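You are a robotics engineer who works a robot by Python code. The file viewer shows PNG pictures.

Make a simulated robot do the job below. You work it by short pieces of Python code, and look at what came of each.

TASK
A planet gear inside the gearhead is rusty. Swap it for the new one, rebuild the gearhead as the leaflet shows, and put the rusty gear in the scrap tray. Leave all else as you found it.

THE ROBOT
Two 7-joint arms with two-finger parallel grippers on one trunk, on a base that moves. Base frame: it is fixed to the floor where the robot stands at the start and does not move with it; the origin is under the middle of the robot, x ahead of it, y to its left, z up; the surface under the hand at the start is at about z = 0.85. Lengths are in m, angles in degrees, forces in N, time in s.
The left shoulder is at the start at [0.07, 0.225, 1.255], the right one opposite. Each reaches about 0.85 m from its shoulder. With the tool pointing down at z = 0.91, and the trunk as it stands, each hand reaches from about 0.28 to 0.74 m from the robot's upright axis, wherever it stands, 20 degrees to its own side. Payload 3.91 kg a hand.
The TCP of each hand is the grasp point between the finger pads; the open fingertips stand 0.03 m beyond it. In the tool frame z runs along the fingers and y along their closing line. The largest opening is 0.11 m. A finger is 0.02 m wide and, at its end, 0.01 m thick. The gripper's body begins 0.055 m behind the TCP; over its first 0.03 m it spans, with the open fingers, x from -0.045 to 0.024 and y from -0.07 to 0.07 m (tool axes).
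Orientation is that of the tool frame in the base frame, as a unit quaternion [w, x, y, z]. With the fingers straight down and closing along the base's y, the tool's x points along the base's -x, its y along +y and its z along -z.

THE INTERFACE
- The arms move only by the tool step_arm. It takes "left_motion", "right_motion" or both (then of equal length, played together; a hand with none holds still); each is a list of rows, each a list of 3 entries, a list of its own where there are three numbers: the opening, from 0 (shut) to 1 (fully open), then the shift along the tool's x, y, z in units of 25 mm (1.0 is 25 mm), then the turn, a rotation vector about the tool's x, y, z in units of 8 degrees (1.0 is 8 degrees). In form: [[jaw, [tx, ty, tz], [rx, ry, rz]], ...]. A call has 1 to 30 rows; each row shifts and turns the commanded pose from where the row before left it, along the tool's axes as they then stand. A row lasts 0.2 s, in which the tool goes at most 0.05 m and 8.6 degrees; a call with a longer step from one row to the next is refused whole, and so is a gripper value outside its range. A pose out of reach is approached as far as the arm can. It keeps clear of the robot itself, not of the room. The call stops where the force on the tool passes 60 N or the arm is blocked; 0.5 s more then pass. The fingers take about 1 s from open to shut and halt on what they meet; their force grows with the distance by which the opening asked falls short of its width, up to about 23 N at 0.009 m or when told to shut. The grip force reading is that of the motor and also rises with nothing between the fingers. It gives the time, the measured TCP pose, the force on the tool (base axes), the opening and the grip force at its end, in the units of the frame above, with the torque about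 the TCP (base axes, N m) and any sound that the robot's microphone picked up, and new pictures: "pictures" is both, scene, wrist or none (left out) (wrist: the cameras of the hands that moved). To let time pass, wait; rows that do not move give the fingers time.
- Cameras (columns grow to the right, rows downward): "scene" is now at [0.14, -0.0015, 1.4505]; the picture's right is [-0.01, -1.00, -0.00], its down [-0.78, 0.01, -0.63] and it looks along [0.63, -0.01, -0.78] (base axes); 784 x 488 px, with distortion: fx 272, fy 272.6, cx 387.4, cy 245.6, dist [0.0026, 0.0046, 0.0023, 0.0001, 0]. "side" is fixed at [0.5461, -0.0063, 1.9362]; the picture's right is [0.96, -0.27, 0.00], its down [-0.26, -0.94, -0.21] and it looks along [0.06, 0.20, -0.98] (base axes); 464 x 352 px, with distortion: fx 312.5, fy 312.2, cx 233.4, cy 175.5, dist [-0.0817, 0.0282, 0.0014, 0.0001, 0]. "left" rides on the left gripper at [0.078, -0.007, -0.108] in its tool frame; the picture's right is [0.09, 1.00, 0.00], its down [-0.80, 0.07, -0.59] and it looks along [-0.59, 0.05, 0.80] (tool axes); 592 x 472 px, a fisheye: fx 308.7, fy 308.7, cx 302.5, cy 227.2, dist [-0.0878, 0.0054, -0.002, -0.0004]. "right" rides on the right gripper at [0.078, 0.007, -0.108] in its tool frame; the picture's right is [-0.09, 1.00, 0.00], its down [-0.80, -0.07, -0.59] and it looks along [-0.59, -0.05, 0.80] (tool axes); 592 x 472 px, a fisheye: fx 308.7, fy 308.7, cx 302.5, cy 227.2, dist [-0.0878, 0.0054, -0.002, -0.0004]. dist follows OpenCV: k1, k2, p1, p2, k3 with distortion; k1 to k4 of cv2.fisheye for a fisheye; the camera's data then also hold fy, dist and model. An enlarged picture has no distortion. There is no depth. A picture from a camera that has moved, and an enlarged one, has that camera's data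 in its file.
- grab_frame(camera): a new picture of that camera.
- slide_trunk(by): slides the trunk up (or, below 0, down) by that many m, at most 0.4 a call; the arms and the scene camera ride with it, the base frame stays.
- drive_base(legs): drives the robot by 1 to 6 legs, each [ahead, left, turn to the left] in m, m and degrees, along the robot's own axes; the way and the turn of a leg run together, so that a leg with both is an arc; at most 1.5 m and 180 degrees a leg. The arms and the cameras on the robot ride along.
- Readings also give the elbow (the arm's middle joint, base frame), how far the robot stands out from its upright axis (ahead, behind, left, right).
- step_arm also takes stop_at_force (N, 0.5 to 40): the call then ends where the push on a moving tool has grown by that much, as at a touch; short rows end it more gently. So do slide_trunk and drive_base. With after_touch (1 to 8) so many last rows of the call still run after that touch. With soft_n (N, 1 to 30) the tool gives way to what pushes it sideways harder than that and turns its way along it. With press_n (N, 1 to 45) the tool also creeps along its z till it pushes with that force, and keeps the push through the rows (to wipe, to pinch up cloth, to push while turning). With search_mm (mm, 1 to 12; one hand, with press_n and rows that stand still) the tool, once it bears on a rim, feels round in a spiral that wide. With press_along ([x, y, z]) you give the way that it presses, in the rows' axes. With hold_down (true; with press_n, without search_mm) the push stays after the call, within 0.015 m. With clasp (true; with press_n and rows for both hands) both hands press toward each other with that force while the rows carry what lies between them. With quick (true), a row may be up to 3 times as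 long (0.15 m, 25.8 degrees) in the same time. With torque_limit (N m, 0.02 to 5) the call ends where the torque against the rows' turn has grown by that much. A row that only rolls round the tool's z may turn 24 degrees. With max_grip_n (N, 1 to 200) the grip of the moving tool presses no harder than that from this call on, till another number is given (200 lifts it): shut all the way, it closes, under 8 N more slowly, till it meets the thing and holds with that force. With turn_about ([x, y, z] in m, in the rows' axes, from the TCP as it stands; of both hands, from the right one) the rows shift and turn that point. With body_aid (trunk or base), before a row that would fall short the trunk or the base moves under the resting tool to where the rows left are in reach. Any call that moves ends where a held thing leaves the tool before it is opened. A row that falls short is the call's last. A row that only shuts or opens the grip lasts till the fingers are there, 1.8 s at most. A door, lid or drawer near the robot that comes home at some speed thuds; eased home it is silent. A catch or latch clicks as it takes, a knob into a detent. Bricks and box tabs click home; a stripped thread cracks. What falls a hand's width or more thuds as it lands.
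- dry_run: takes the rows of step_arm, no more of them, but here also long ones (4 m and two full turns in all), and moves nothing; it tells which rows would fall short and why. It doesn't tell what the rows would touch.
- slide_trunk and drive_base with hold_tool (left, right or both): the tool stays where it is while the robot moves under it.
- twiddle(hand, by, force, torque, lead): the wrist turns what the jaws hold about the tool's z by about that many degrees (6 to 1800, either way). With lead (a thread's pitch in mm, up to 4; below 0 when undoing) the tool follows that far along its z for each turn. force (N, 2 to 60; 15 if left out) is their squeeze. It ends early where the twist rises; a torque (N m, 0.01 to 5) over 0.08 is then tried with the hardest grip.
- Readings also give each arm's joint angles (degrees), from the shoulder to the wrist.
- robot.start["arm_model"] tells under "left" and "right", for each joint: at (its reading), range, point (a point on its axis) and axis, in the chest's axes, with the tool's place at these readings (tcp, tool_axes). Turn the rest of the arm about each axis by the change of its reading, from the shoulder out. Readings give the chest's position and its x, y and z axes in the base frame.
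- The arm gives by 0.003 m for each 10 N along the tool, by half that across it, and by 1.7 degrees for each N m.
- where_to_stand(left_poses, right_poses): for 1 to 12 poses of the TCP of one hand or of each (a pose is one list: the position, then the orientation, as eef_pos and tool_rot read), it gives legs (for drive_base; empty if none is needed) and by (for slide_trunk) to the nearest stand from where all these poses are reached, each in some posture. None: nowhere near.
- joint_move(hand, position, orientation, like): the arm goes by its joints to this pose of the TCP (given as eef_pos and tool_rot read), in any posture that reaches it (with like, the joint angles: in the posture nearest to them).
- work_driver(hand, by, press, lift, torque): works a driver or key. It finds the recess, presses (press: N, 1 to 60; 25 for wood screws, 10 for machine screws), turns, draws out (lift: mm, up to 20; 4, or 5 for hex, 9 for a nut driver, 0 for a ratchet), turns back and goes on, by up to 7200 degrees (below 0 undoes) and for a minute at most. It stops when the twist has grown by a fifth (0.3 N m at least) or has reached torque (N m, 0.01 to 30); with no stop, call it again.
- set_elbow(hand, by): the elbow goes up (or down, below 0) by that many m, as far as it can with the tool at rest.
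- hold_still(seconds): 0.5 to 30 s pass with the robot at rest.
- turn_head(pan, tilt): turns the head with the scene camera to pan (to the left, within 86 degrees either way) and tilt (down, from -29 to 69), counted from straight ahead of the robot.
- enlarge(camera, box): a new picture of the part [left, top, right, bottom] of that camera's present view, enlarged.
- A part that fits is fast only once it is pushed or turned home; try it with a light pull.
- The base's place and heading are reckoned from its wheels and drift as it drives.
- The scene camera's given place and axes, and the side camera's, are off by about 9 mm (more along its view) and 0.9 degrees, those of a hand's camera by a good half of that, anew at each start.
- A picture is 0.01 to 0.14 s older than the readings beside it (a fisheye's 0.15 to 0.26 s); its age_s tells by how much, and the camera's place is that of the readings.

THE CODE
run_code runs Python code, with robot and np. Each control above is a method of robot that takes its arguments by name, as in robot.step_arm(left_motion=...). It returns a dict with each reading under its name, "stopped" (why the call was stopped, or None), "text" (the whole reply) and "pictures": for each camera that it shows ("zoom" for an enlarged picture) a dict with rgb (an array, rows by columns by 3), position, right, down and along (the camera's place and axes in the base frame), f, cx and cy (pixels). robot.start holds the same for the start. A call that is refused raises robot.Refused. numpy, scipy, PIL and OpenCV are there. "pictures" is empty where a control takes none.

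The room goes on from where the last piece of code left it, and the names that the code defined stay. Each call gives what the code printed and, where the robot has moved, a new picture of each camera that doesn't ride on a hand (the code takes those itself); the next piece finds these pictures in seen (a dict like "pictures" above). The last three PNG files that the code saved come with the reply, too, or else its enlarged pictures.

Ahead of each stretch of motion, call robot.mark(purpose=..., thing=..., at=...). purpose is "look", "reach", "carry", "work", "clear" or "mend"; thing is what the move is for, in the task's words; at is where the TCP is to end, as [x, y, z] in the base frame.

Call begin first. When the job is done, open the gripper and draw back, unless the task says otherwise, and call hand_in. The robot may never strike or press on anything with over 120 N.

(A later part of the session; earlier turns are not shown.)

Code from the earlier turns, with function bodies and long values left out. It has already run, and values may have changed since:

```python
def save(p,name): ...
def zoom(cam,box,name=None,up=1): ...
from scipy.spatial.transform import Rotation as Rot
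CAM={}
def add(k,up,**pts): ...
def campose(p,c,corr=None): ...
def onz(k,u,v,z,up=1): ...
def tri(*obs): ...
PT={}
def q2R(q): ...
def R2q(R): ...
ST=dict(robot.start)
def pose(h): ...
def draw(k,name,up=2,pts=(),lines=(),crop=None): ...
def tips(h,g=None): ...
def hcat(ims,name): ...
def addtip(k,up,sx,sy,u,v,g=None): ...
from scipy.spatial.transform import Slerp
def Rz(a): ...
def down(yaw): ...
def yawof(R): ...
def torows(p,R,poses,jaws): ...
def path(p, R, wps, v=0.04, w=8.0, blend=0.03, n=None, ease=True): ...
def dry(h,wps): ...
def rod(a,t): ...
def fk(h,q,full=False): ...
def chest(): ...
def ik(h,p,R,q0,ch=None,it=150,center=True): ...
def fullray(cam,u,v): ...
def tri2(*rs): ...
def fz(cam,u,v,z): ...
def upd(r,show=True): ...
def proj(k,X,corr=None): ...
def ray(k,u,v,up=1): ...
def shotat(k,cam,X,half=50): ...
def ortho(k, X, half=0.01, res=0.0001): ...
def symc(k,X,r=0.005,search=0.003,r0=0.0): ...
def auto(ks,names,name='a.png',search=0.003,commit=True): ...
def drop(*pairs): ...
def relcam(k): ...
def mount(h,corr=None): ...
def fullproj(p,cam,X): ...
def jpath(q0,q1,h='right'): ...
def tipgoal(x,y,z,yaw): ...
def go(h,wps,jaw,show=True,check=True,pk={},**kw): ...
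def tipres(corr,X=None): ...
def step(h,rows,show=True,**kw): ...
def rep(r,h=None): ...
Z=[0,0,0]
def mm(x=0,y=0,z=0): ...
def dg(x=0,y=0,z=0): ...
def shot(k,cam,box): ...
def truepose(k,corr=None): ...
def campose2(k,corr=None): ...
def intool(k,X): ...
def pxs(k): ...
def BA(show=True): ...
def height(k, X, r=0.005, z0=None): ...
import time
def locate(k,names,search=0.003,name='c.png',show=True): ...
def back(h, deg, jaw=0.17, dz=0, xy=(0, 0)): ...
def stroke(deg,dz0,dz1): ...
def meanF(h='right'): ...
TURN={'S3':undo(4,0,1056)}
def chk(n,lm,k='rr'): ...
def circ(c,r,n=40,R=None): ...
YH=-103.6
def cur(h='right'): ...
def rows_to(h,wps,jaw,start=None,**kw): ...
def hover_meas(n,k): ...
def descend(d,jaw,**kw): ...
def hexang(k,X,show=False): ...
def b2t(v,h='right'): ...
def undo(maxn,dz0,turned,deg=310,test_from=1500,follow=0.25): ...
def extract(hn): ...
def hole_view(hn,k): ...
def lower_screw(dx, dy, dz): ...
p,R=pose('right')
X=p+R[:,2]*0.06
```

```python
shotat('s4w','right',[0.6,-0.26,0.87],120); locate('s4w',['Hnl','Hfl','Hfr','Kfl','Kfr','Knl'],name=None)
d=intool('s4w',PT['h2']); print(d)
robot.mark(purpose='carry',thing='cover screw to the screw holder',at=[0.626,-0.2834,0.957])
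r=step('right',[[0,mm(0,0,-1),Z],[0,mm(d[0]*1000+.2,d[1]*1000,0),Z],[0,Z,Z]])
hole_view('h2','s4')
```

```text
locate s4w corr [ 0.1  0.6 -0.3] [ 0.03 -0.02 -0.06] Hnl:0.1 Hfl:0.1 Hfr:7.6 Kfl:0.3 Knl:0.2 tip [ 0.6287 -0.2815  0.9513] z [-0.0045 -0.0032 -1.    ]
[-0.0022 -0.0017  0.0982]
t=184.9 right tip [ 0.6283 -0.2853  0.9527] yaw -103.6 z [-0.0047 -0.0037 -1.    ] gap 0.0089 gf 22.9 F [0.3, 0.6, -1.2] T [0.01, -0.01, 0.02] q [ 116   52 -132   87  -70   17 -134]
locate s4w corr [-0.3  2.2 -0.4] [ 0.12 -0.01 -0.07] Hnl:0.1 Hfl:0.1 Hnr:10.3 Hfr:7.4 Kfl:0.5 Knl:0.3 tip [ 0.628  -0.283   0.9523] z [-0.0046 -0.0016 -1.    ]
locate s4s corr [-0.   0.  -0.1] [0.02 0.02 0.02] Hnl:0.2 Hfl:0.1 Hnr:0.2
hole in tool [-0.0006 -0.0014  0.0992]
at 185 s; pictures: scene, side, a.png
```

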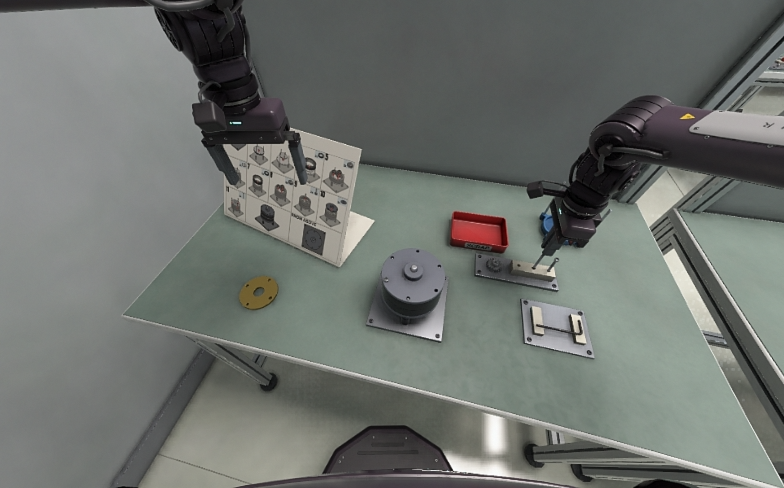

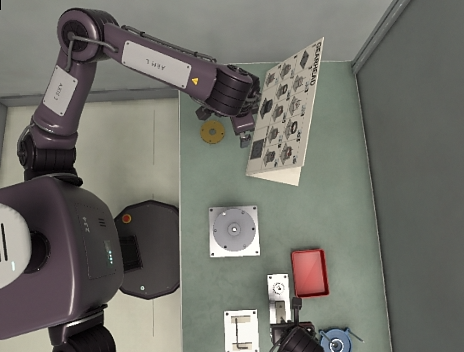

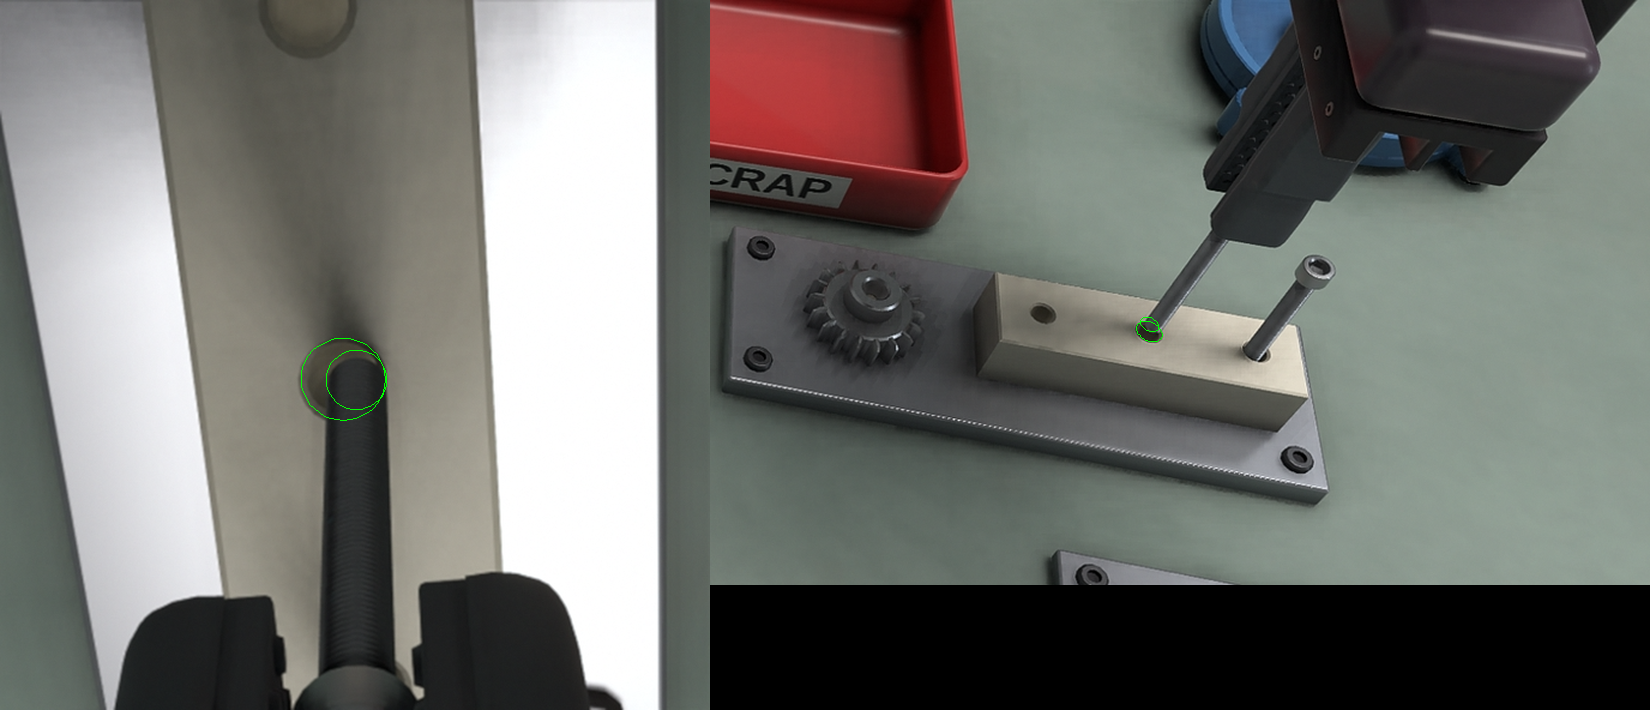

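```python
time.sleep(1.0)
hole_view('h2','s5')
```

```text
locate s5w corr [-0.3  2.2 -0.4] [ 0.12 -0.01 -0.07] Hnl:0.1 Hfl:0.1 Hnr:4.3 Hfr:7.4 Kfl:0.4 Knl:0.2 tip [ 0.628  -0.2831  0.9523] z [-0.0046 -0.0016 -1.    ]
locate s5s corr [-0.   0.  -0.1] [0.02 0.02 0.02] Hnl:0.2 Hfl:0.0 Hnr:0.1
hole in tool [-0.0006 -0.0014  0.0992]
at 185 s; pictures: a.png
```

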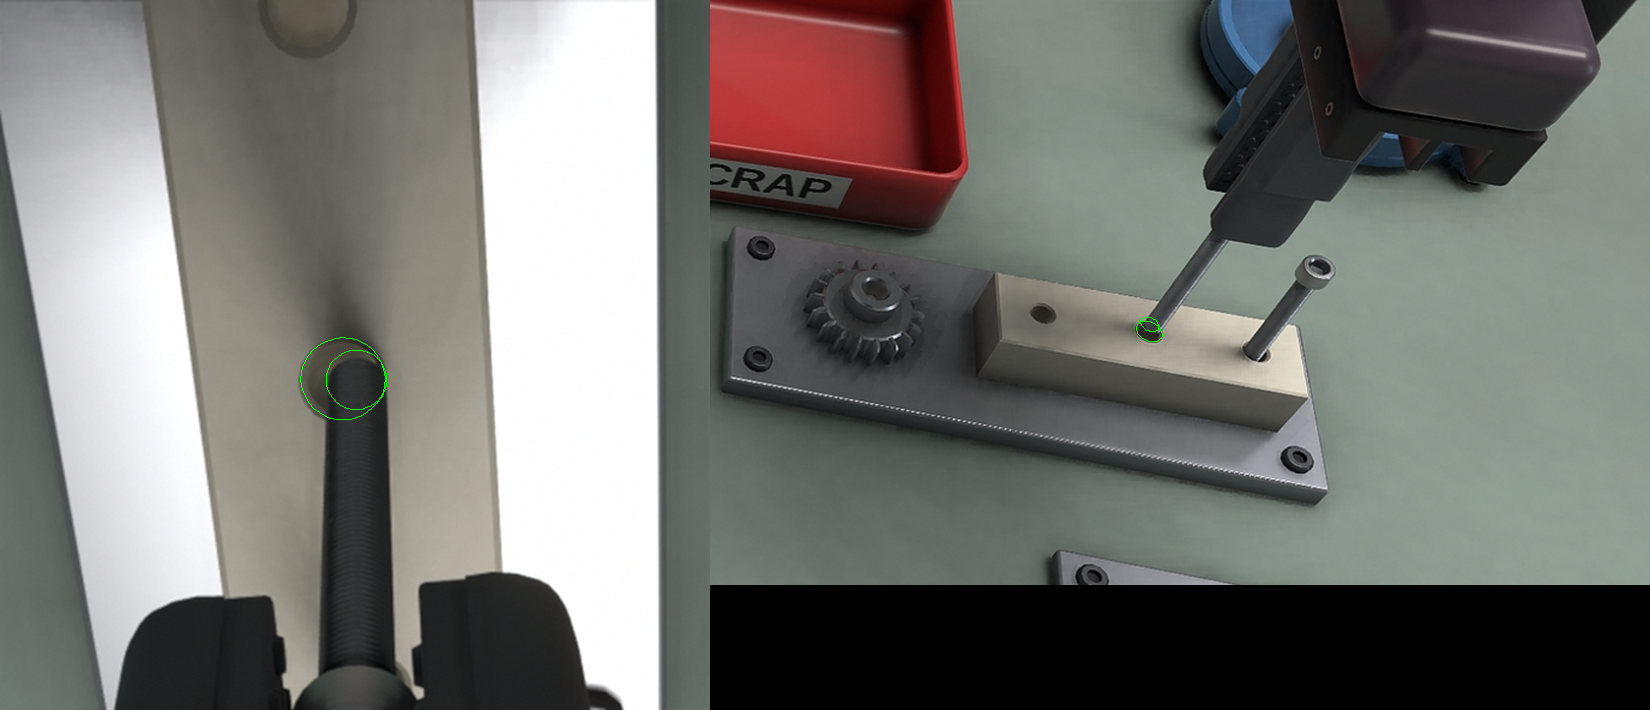

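```python
r=step('right',[[0,mm(-0.2,-1.1,0),Z]]+[[0,mm(z=1.5),Z]]*4+[[0,mm(z=4.2),Z]]*4+[[0,mm(z=1.5),Z]]*6,stop_at_force=3)
p,R=pose('right'); X=p+R[:,2]*0.06
shotat('s3r','right',X,55); shotat('s3s','scene',X,65)
hcat([draw('s3r',None,1),draw('s3s',None,1)],'a.png')
```

```text
t=187.8 right tip [ 0.6246 -0.2848  0.9267] yaw -103.6 z [-0.0051 -0.0065 -1.    ] gap 0.0089 gf 23.0 F [0.6, 0.9, 0.8] T [0.0, -0.04, -0.02] q [ 111   52 -129   87  -69   14 -134]
  > stopped in row 12 (right hand): the force on the tool changed by as much as was asked; the commanded pose now lies on the row's line, as far along as the tool got
at 188 s; pictures: scene, side, a.png
```

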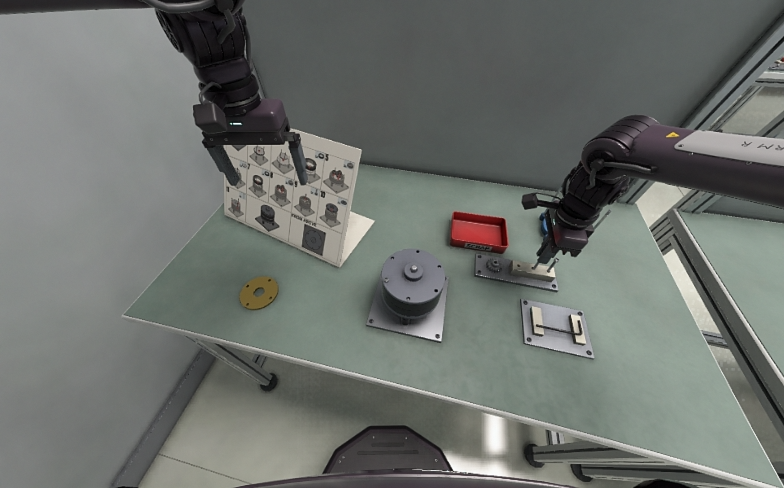

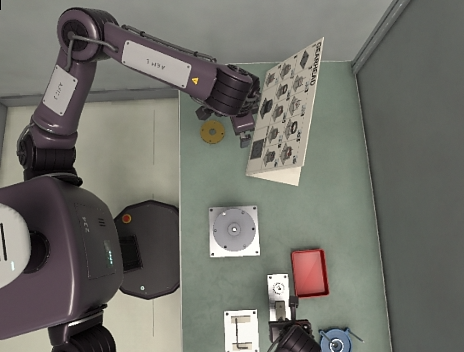

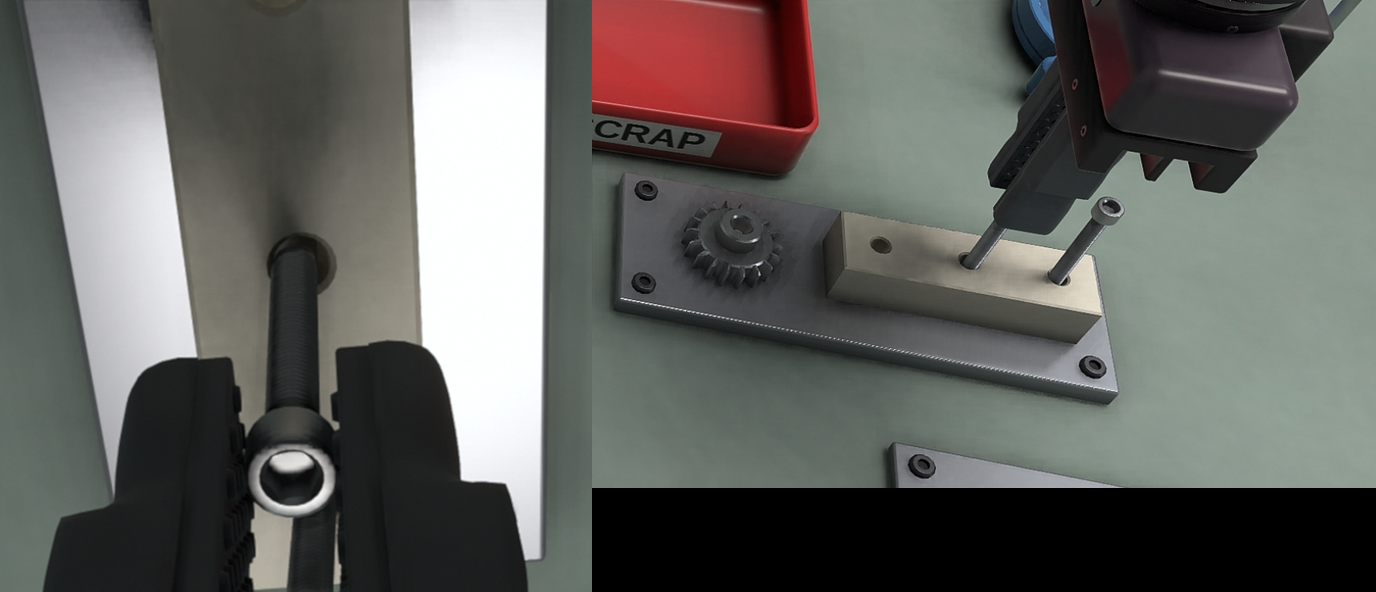

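```python
shotat('s4w','right',[0.6,-0.26,0.87],120); locate('s4w',['Hnl','Hfl','Kfl','Knl'],name=None)
CMD={'right':cur('right'),'left':pose('left')}
LOG=[]
def integ(p,R,rows):
    out=[]
    for j,t,w in rows:
        p=p+R@(np.array(t)*0.025); R=R@Rot.from_rotvec(np.radians(np.array(w)*8.)).as_matrix(); out.append((p,R))
    return out
def fuse(h,p,R,gp,gr):
    c,C=CMD[h]; CMD[h]=(c+gp*(p-c),Rot.from_rotvec(gr*Rot.from_matrix(R@C.T).as_rotvec()).as_matrix()@C)
import re
def step(h,rows,show=True,**kw):
    r=upd(robot.step_arm(**{h+'_motion':rows},**kw),show=False)
    tr=[CMD[h]]+integ(*CMD[h],rows); p,R=pose(h)
    if r['stopped'] or 'press_n' in kw or 'soft_n' in kw:
        best=None
        for (a,A),(b,B) in zip(tr[:-1],tr[1:]):
            sl=Slerp([0,1],Rot.from_matrix([A,B]))
            for s in np.linspace(0,1,21):
                x=a+(b-a)*s; X=sl(s).as_matrix(); e=np.linalg.norm(x-p)+0.05*Rot.from_matrix(X@R.T).magnitude()
                if best is None or e<best[0]: best=(e,x,X)
        CMD[h]=best[1:] if not('press_n' in kw or 'soft_n' in kw) else (p,R)
    else:
        CMD[h]=tr[-1]
        if np.linalg.norm(ST[h+'_ft_force'])<2.5: fuse(h,p,R,0.08,0.12)
    if show:
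        rep(r,h); c,C=CMD[h]; print('   cmd tip',c+C[:,2]*.03,'z',C[:,2],'yaw %.1f'%yawof(C))
    return r
def go(h,wps,jaw,show=True,check=True,pk={},settle=0,**kw):
    rows=rows_to(h,wps,jaw,start=CMD[h],**pk); rows+=[[rows[-1][0],Z,Z]]*settle
    if check and len(rows)<=30:
        d=robot.dry_run(**{h+'_motion':rows})
        if 'every row is in reach' not in d['text']: print('DRY:',d['text']); raise RuntimeError('out of reach')
    for i in range(0,len(rows),30):
        out=step(h,rows[i:i+30],show=show and i+30>=len(rows),**kw)
        if out.get('stopped'): 
            if not(show and i+30>=len(rows)): rep(out,h)
            break
    return out
def dcmd(k):
    p,R=truepose(k); c,C=CMD[CAM[k]]; e=(p+R[:,2]*.03)-(c+C[:,2]*.03); print('true-cmd (tip) mm',(e*1000).round(1),'rot',np.degrees(Rot.from_matrix(R@C.T).as_rotvec()).round(2)); return e
robot.mark(purpose='clear',thing='cover screw in the holder',at=[0.626,-0.283,0.99])
r=step('right',[[0.2,Z,Z]],show=False)
S=PT['S1']; ALIVE=['S1']
robot.mark(purpose='reach',thing='third cover screw',at=[S[0],S[1],1.0015])
p,R=CMD['right']
r=go('right',[(p+[0,0,0.035],None),tipgoal(0.61,-0.23,1.03,-120),tipgoal(S[0],S[1]-0.03,1.04,160),tipgoal(S[0],S[1],0.986,150)],0.2,pk=dict(v=0.04))
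X=hover_meas('S1','h1'); dcmd('h1')
r=step('right',[[0.2,Z,Z]]*4)
X=hover_meas('S1','h1'); dcmd('h1')
```

```text
locate s4w corr [ 0.   1.4 -0. ] [ 0.07  0.01 -0.09] Kfl:0.2 Knl:0.3 tip [ 0.6247 -0.2834  0.9267] z [-0.0052 -0.0053 -1.    ]
t=193.1 right tip [0.5412 0.0768 0.9889] yaw 150.3 z [-0.0014  0.0024 -1.    ] gap 0.0221 gf 0.0 F [0.9, 0.2, -0.2] T [0.05, -0.01, -0.02] q [ 113   12 -112  102  -69   19   28]
   cmd tip [0.5409 0.081  0.9862] z [-0.0002  0.0003 -1.    ] yaw 150.0
locate h1w corr [-0.5  1.3 -0.2] [0.07 0.05 0.01] Bnl:8.0 Bnr:9.2 Bfl:0.6 Bfr:0.8 S1:0.1 tip [0.5406 0.0781 0.9887] z [-0.0023  0.0037 -1.    ]
head [0.5403 0.0818 0.9753] [-0.0006  0.0005  0.    ] [-0.002  -0.003   0.0434]
true-cmd (tip) mm [-0.3 -2.9  2.4] rot [0.2  0.12 0.31]
t=194.0 right tip [0.5412 0.0769 0.9889] yaw 150.5 z [-0.0014  0.0024 -1.    ] gap 0.0221 gf 0.0 F [0.4, -0.4, 0.7] T [0.0, 0.02, 0.0] q [ 113   12 -112  102  -69   19   28]
  > left_mean force: [-0.01, 0.01, 0.03]
  > right_mean force: [0.08, 0.04, 0.15]
   cmd tip [0.5409 0.0806 0.9864] z [-0.0003  0.0006 -1.    ] yaw 150.1
locate h1w corr [-0.5 -0.5 -0.7] [ 0.02  0.05 -0.07] Bnl:12.4 Bnr:8.8 Bfl:0.6 Bfr:0.3 S1:0.5 tip [0.5406 0.0764 0.9882] z [-0.0024  0.0027 -1.    ]
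head [0.5402 0.082  0.9753] [-0.0007  0.0006  0.    ] [-0.003  -0.0047  0.0429]
true-cmd (tip) mm [-0.3 -4.3  1.7] rot [0.13 0.12 0.29]
at 194 s; pictures: scene, side, c.png, a.png
```

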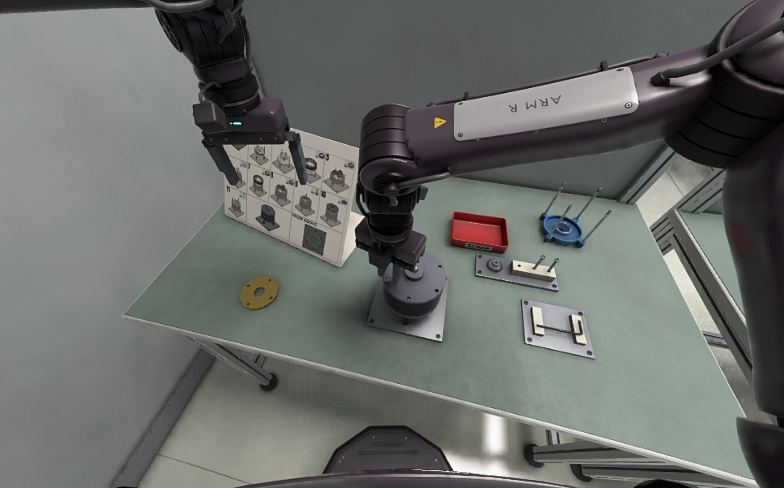

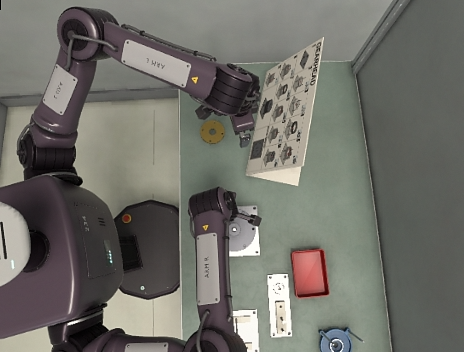

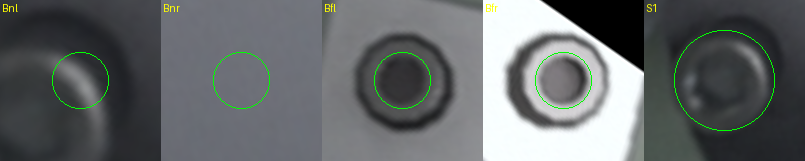

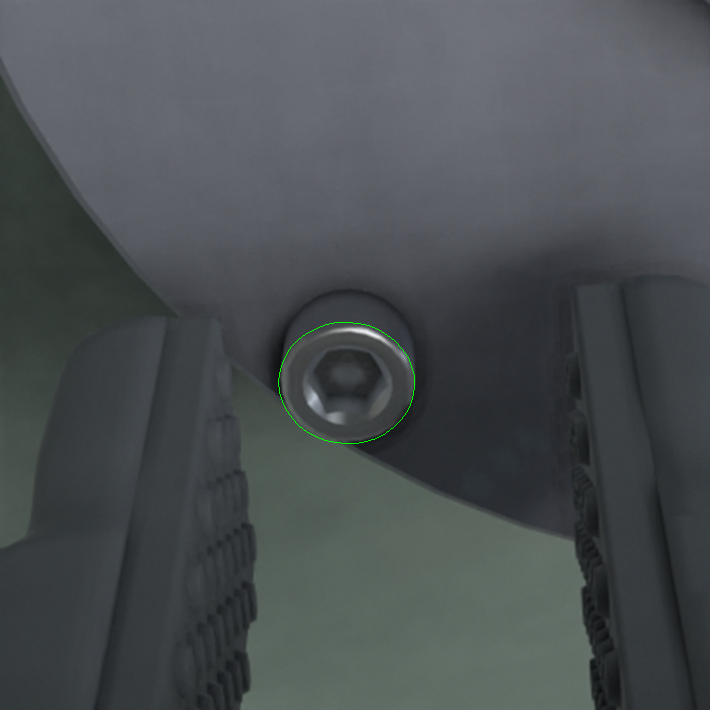

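```python
print(ST['chest position'],ST['chest axes'],ST['robot x, y, heading'])
CMD['right']=cur('right')
d=(intool('h1',X)-[0,0,0.0265])*1000
rows=[[j,mm(d[0]*a,d[1]*a,d[2]*b),Z] for j,a,b in[(.2,.6,.15),(.2,.4,.25),(.19,0,.25),(.18,0,.2),(.17,0,.1),(.17,0,.05),(.17,0,0),(.17,0,0)]]
r=step('right',rows,stop_at_force=4)
X=hover_meas('S1','h1'); dcmd('h1'); a,t=hexang('h1',X+[0,0,0.0007]); print(a)
```

```text
[0.1115, 0.0816, 1.2582] [[1.0, -0.0004, -0.0045], [0.0004, 1.0, -0.0008], [0.0045, 0.0008, 1.0]] [0.104, 0.0798, -0.3]
t=195.8 right tip [0.5408 0.0855 0.9728] yaw 150.3 z [ 0.0082 -0.0001 -1.    ] gap 0.0186 gf 0.0 F [0.1, 0.2, -0.5] T [-0.01, 0.01, 0.0] q [ 112   10 -112  100  -68   17   29]
  > left_mean force: [0.01, -0.55, -0.32]
  > right_mean force: [-0.22, -0.13, 0.27]
   cmd tip [0.5403 0.0823 0.9719] z [-0.0011  0.0024 -1.    ] yaw 150.4
locate h1w corr [-1.1 -0.5 -0.3] [-0.05  0.1  -0.04] Bnl:17.0 Bnr:8.8 Bfl:0.7 Bfr:0.0 S1:0.3 tip [0.5397 0.0849 0.9725] z [ 0.0065 -0.0011 -1.    ]
head [0.5411 0.0815 0.9753] [0.0002 0.0001 0.    ] [0.003  0.0023 0.0272]
true-cmd (tip) mm [-0.6  2.7  0.6] rot [-0.2  -0.43 -0.07]
52.5
at 196 s; pictures: scene, side, c.png, a.png
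```

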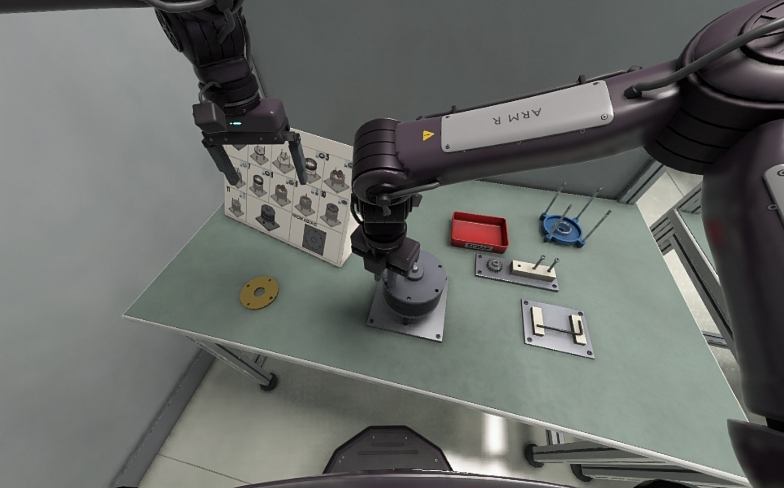

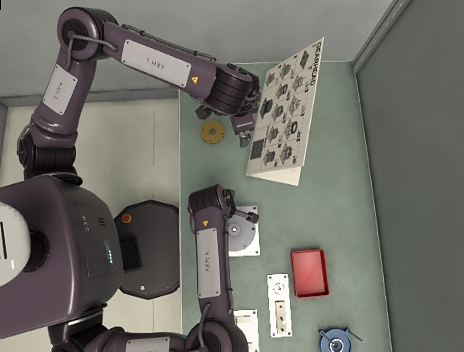

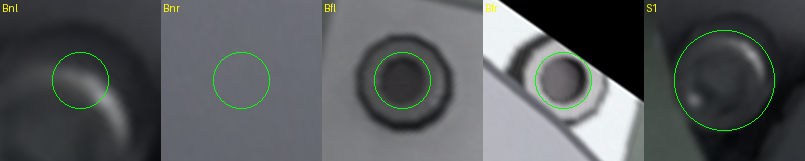

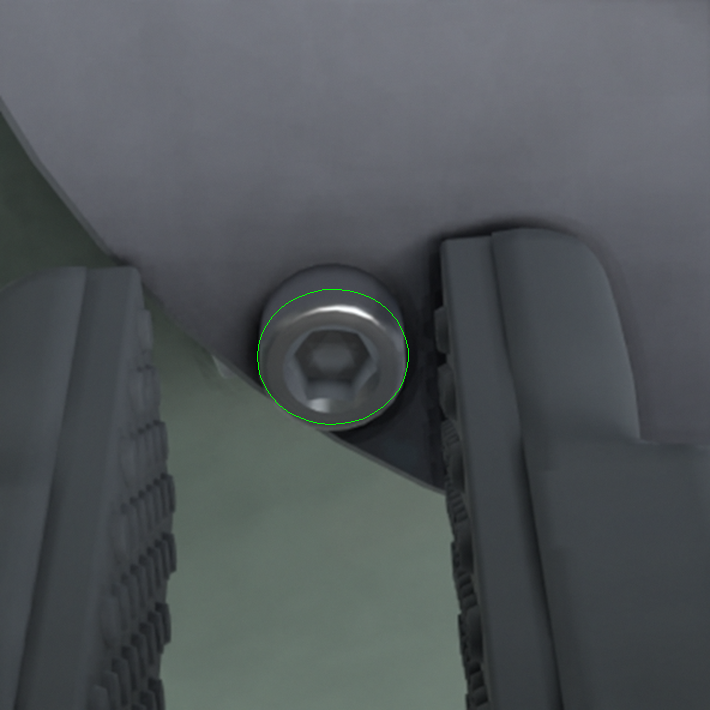

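```python
r=step('right',[[0.17,mm(1.1,1.0,0.5),Z],[0.17,mm(0.9,0.9,0.4),Z],[0,Z,Z],[0,Z,Z]])
shotat('g1','right',S,40)
robot.mark(purpose='work',thing='third cover screw',at=[S[0],S[1],1.0015])
r=step('right',[[0,Z,dg(z=-2)]]*2+[[0,Z,dg(z=-4)]]*9+[[0,Z,Z]]); shotat('g1b','right',S,40)
print(hexang('g1',S+[0,0,.0007])[0],hexang('g1b',S+[0,0,.0007])[0])
hcat([draw(k,None,1) for k in('g1','g1b')],'a.png')
```

```text
t=197.1 right tip [0.5405 0.0816 0.9708] yaw 150.2 z [ 0.0059  0.0067 -1.    ] gap 0.0087 gf 23.1 F [0.1, -0.9, -0.7] T [-0.01, -0.06, 0.0] q [ 111   11 -112  101  -68   17   29]
  > left_mean force: [0.3, -0.15, 0.25]
  > right_mean force: [-0.17, -0.73, -0.31]
   cmd tip [0.5411 0.0798 0.971 ] z [-0.0002  0.0029 -1.    ] yaw 150.4
t=199.6 right tip [0.5402 0.0812 0.9706] yaw -170.2 z [-0.0042  0.0017 -1.    ] gap 0.0084 gf 22.9 F [-4.1, -2.9, -0.4] T [-0.13, 0.05, -0.07] q [ 116    9 -118  101  -62   21   -8]
   cmd tip [0.5411 0.0798 0.971 ] z [-0.0002  0.0029 -1.    ] yaw -169.6
51.0 9.0
at 200 s; pictures: scene, side, a.png
```

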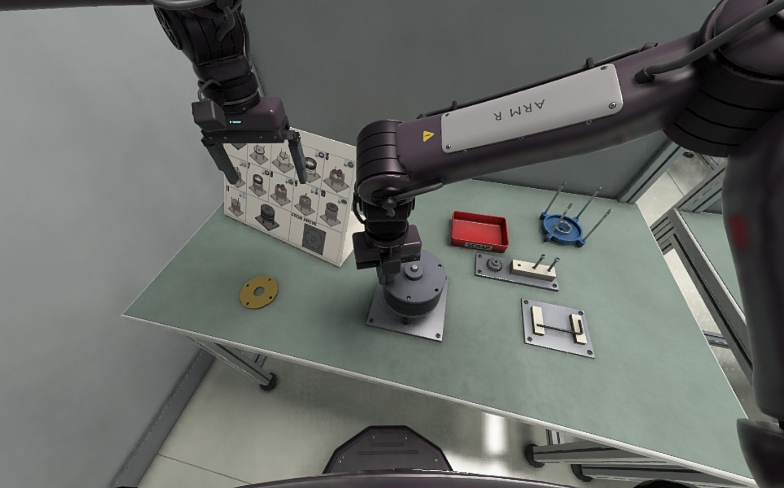

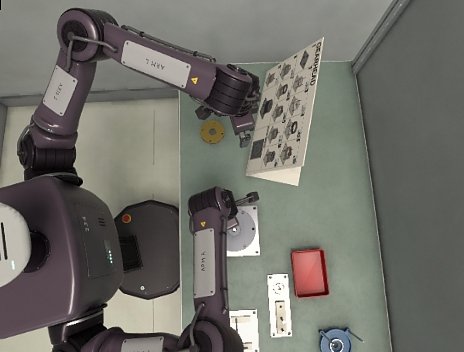

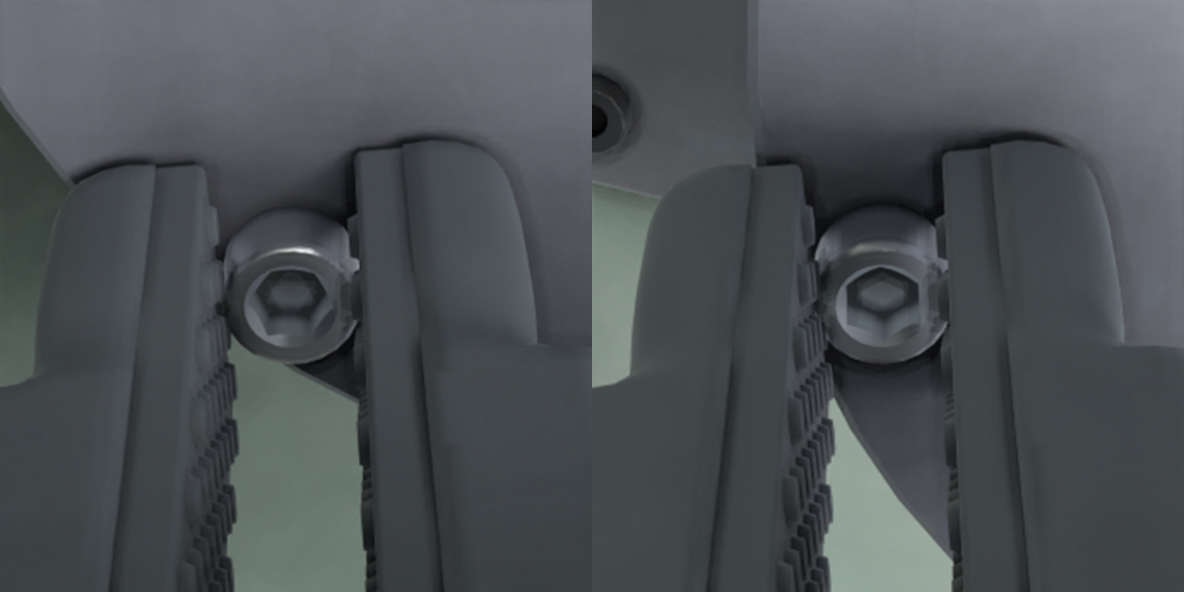

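```python
d=b2t([-0.35,-0.25,0])
r=step('right',[[0,mm(d[0],d[1],-0.4),dg(z=-6)]]+[[0,Z,dg(z=-a)] for a in(10,16,22,24,24,24,18,6)])
TURN['S1'],free=undo(7,0.0,165,test_from=1900,follow=0.1)
shotat('rr','right',pose('right')[0]+[0,0,-0.022],45); draw('rr','a.png',1.2)
```

```text
t=201.8 right tip [0.5426 0.0822 0.9714] yaw -20.0 z [ 0.0063  0.0009 -1.    ] gap 0.0085 gf 23.0 F [0.9, -1.9, 2.1] T [-0.05, -0.05, -0.02] q [ 131    0 -134  105  -39   29 -148]
   cmd tip [0.5407 0.0795 0.9714] z [-0.0002  0.0029 -1.    ] yaw -19.6
475 tip [0.5406 0.0824 0.9732] F [-0.2, -2.9, 2.1] gap 0.0085 T [-0.05, -0.03, -0.05] [ 132.   -1. -135.  105.  -36.   30. -158.]
785 tip [0.5421 0.0816 0.9735] F [1.8, 0.2, 4.9] gap 0.0086 T [0.03, -0.04, -0.05] [ 132.   -1. -136.  105.  -36.   30. -158.]
1095 tip [0.5415 0.0819 0.972 ] F [-0.6, 0.5, 0.5] gap 0.0089 T [0.02, 0.02, -0.06] [ 132.   -2. -136.  105.  -35.   30. -158.]
1405 tip [0.5426 0.0813 0.9731] F [1.9, -0.3, 0.9] gap 0.0087 T [0.03, -0.06, 0.02] [ 133.   -2. -136.  105.  -35.   30. -157.]
1715 tip [0.5424 0.0803 0.9723] F [2.2, 0.7, -2.3] gap 0.009 T [0.05, -0.03, -0.03] [ 133.   -2. -137.  106.  -34.   30. -157.]
2025 tip [0.5407 0.0811 0.9742] F [ 0.1  -0.17 -0.15] gap 0.0089 T [0.03, 0.0, 0.01] [ 134.   -2. -137.  106.  -33.   31. -156.]
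free?
at 253 s; pictures: scene, side, a.png
```

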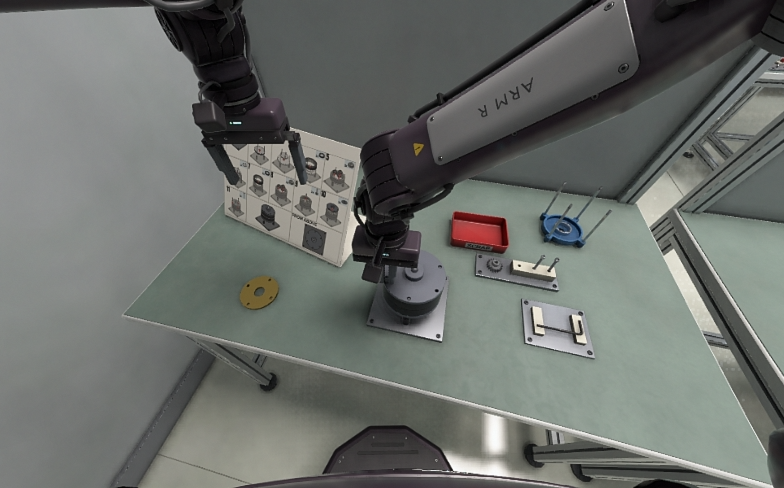

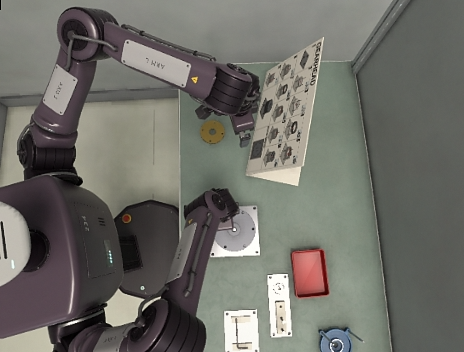

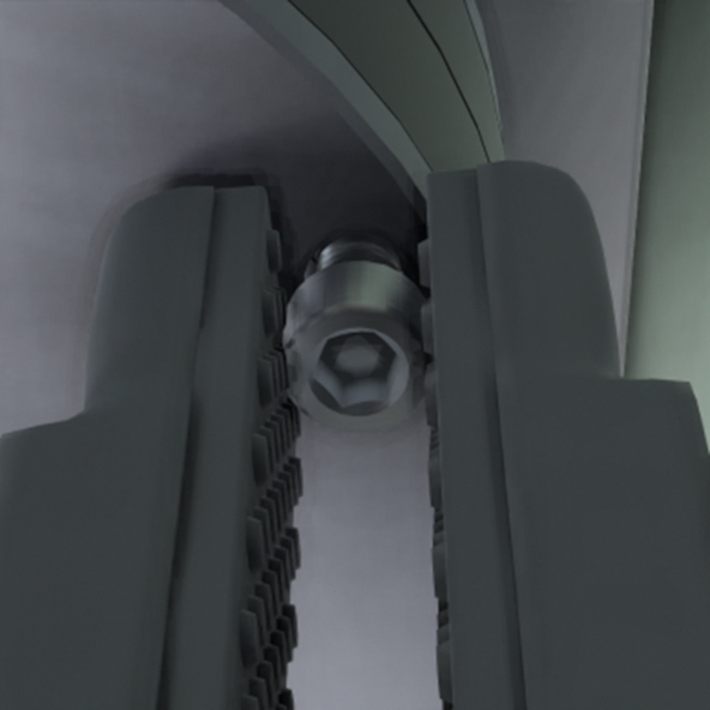

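```python
def go(h,wps,jaw,show=True,check=True,pk={},settle=0,tail=False,**kw):
    wps=list(wps)
    if tail: wps[-1]=(np.array(wps[-1][0])+[0,0,0.008],wps[-1][1])
    rows=rows_to(h,wps,jaw,start=CMD[h],**pk); j=rows[-1][0]
    if tail:
        Rl=integ(*CMD[h],rows)[-1][1]; rows+=[[j,(Rl.T@[0,0,-a/25]).tolist(),Z] for a in(3.5,2.5,1.3,0.7)]
    rows+=[[j,Z,Z]]*settle
    if check:
        rr=rows
        if len(rows)>30:
            tr=integ(*CMD[h],rows); idx=np.unique(np.linspace(1,len(rows)-1,28).astype(int)); rr=torows(*CMD[h],[tr[i] for i in idx],[j]*len(idx))
        d=robot.dry_run(**{h+'_motion':rr})
        if 'every row is in reach' not in d['text']: print('DRY:',d['text']); raise RuntimeError('out of reach')
    cuts=[0,len(rows)] if len(rows)<=30 else [0,len(rows)-(4+settle if tail and len(rows)-4-settle<=30 else len(rows)-30),len(rows)]
    for a,b in zip(cuts[:-1],cuts[1:]):
        out=step(h,rows[a:b],show=show and b==len(rows),**kw)
        if out.get('stopped'): 
            if not(show and b==len(rows)): rep(out,h)
            break
    return out
p,R=pose('right'); CMD['right']=(np.array([S[0],S[1],p[2]]),CMD['right'][1]); fuse('right',CMD['right'][0],R,0,0.5)
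H=PT['h1']; robot.mark(purpose='carry',thing='cover screw to the screw holder',at=[H[0],H[1],0.957])
r=step('right',[[0,mm(z=-a),Z] for a in(1.5,3,4)],stop_at_force=5,show=False)
if r['stopped']: rep(r)
else:
    p,R=CMD['right']
    r=go('right',[([p[0],p[1],1.118],None),tipgoal(0.58,-0.08,1.085,-70),tipgoal(H[0],H[1],1.0,YH),tipgoal(H[0],H[1],0.957,YH)],0,pk=dict(v=0.036,blend=0.02),tail=True,settle=2)
    hole_view('h1','s6'); dcmd('s6r')
```

```text
t=260.0 right tip [ 0.634  -0.2485  0.9566] yaw -103.5 z [ 0.0035  0.0053 -1.    ] gap 0.0089 gf 23.4 F [0.4, -0.1, -0.8] T [-0.03, 0.01, 0.01] q [ 116   48 -130   89  -69   17 -129]
  > left_mean force: [-0.01, 0.06, 0.15]
  > right_mean force: [0.03, 0.06, -0.48]
   cmd tip [ 0.6345 -0.2492  0.957 ] z [ 0.0004  0.0006 -1.    ] yaw -103.6
locate s6w corr [ 0.  -0.8  0.1] [-0.06  0.01  0.01] Hnl:0.1 Hfl:0.3 Hnr:8.6 Hfr:11.3 Kfl:0.1 Kfr:0.2 Knl:0.0 tip [ 0.634  -0.2493  0.9567] z [ 0.0032  0.0043 -1.    ]
locate s6s corr [-0.   0.  -0.1] [0.02 0.03 0.01] Hnl:0.3 Hfl:0.1 Hnr:0.2
hole in tool [-0.0002  0.0003  0.1036]
true-cmd (tip) mm [-0.5 -0.1 -0.2] rot [ 0.21 -0.16  0.11]
at 260 s; pictures: scene, side, a.png
```

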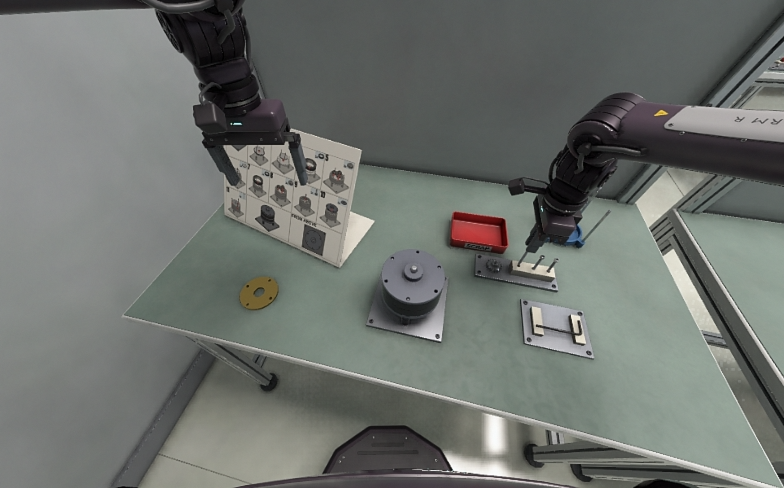

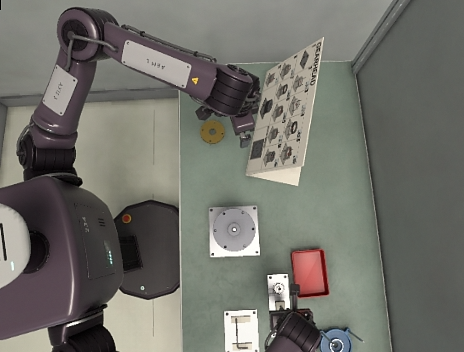

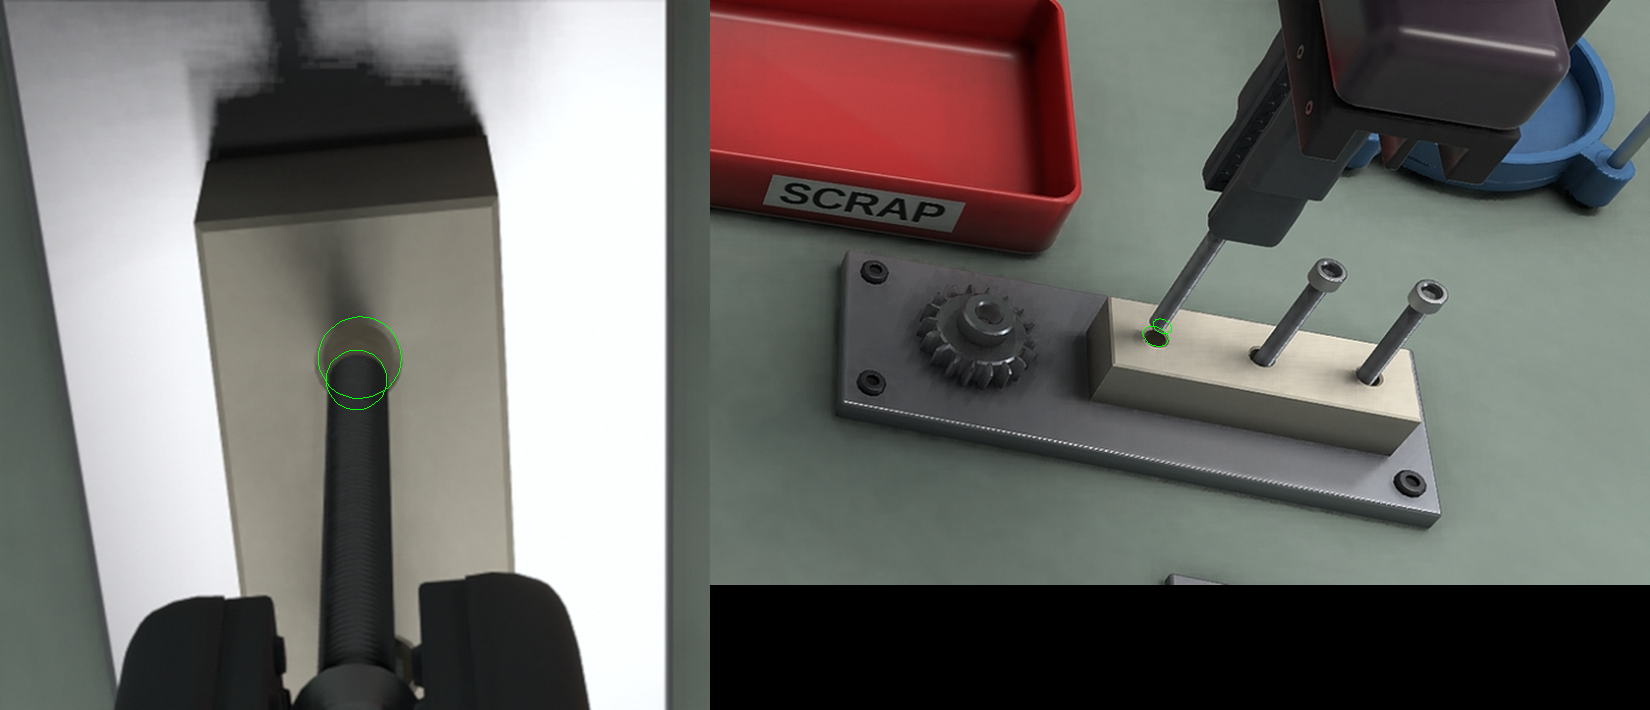

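```python
r=lower_screw(0,0,6.6)
C0=np.mean([PT[n][:2] for n in('S1','S2','S3')],0); print(C0,[np.linalg.norm(PT[n][:2]-C0) for n in('S1','S2','S3','D1','D2','D3')],[np.degrees(np.arctan2(*(PT[n][:2]-C0)[::-1])) for n in('S1','S2','S3','D1','D2','D3')])
def at(z,c=None): c=C0 if c is None else c; return np.array([c[0],c[1],z])
shotat('cv_s','scene',at(0.94),65); locate('cv_s',['Bnl','Bnr','Hnl','Hfl'],name=None)
shotat('cv_l','left',at(0.94),55); locate('cv_l',['Bnl','Bnr','Bfl','Hnl','Hfl','Kfl'],name=None)
shotat('cv_t','side',at(0.97),39)
Ls=[circ(at(0.970),0.065),circ(at(0.964),0.065),circ(at(0.982),0.019),circ(at(0.970),0.019),circ(at(0.9945),0.005),circ(at(0.934),0.065),circ(at(0.904),0.065),circ(at(0.896),0.065)]
draw('cv_s','a.png',1.6,lines=Ls); draw('cv_l','b.png',2,lines=Ls); draw('cv_t','c.png',2,lines=Ls[:5])
```

```text
t=262.0 right tip [ 0.6339 -0.2491  0.9505] yaw -103.5 z [ 0.0019  0.004  -1.    ] gap 0.0089 gf 23.1 F [-0.1, 0.2, 0.1] T [0.01, -0.03, -0.03] q [ 115   48 -130   88  -69   17 -128]
  > stopped in row 8 (right hand): the force on the tool changed by as much as was asked; the commanded pose now lies on the row's line, as far along as the tool got
   cmd tip [ 0.6345 -0.2492  0.9505] z [ 0.0004  0.0006 -1.    ] yaw -103.6
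[0.5573 0.0254] [np.float64(0.0583009010966698), np.float64(0.05820026678606435), np.float64(0.058267405952960066), np.float64(0.058123798766144465), np.float64(0.05826262343590038), np.float64(0.05856000240068689)] [np.float64(106.34013309372367), np.float64(-13.640834011978786), np.float64(-133.56466006038838), np.float64(166.28024398097693), np.float64(46.30465679049674), np.float64(-73.39924188052093)]
locate cv_s corr [0. 0. 0.] [0. 0. 0.] 
locate cv_l corr [-0.8  0.3 -0.2] [ 0.08  0.1  -0.06] Bnl:0.3 Bnr:0.1 Bfl:0.4 Hnl:0.2 Kfl:0.2 tip [0.6419 0.2852 1.1419] z [-0.0058  0.0014 -1.    ]
at 262 s; pictures: scene, side, a.png, b.png, c.png
```

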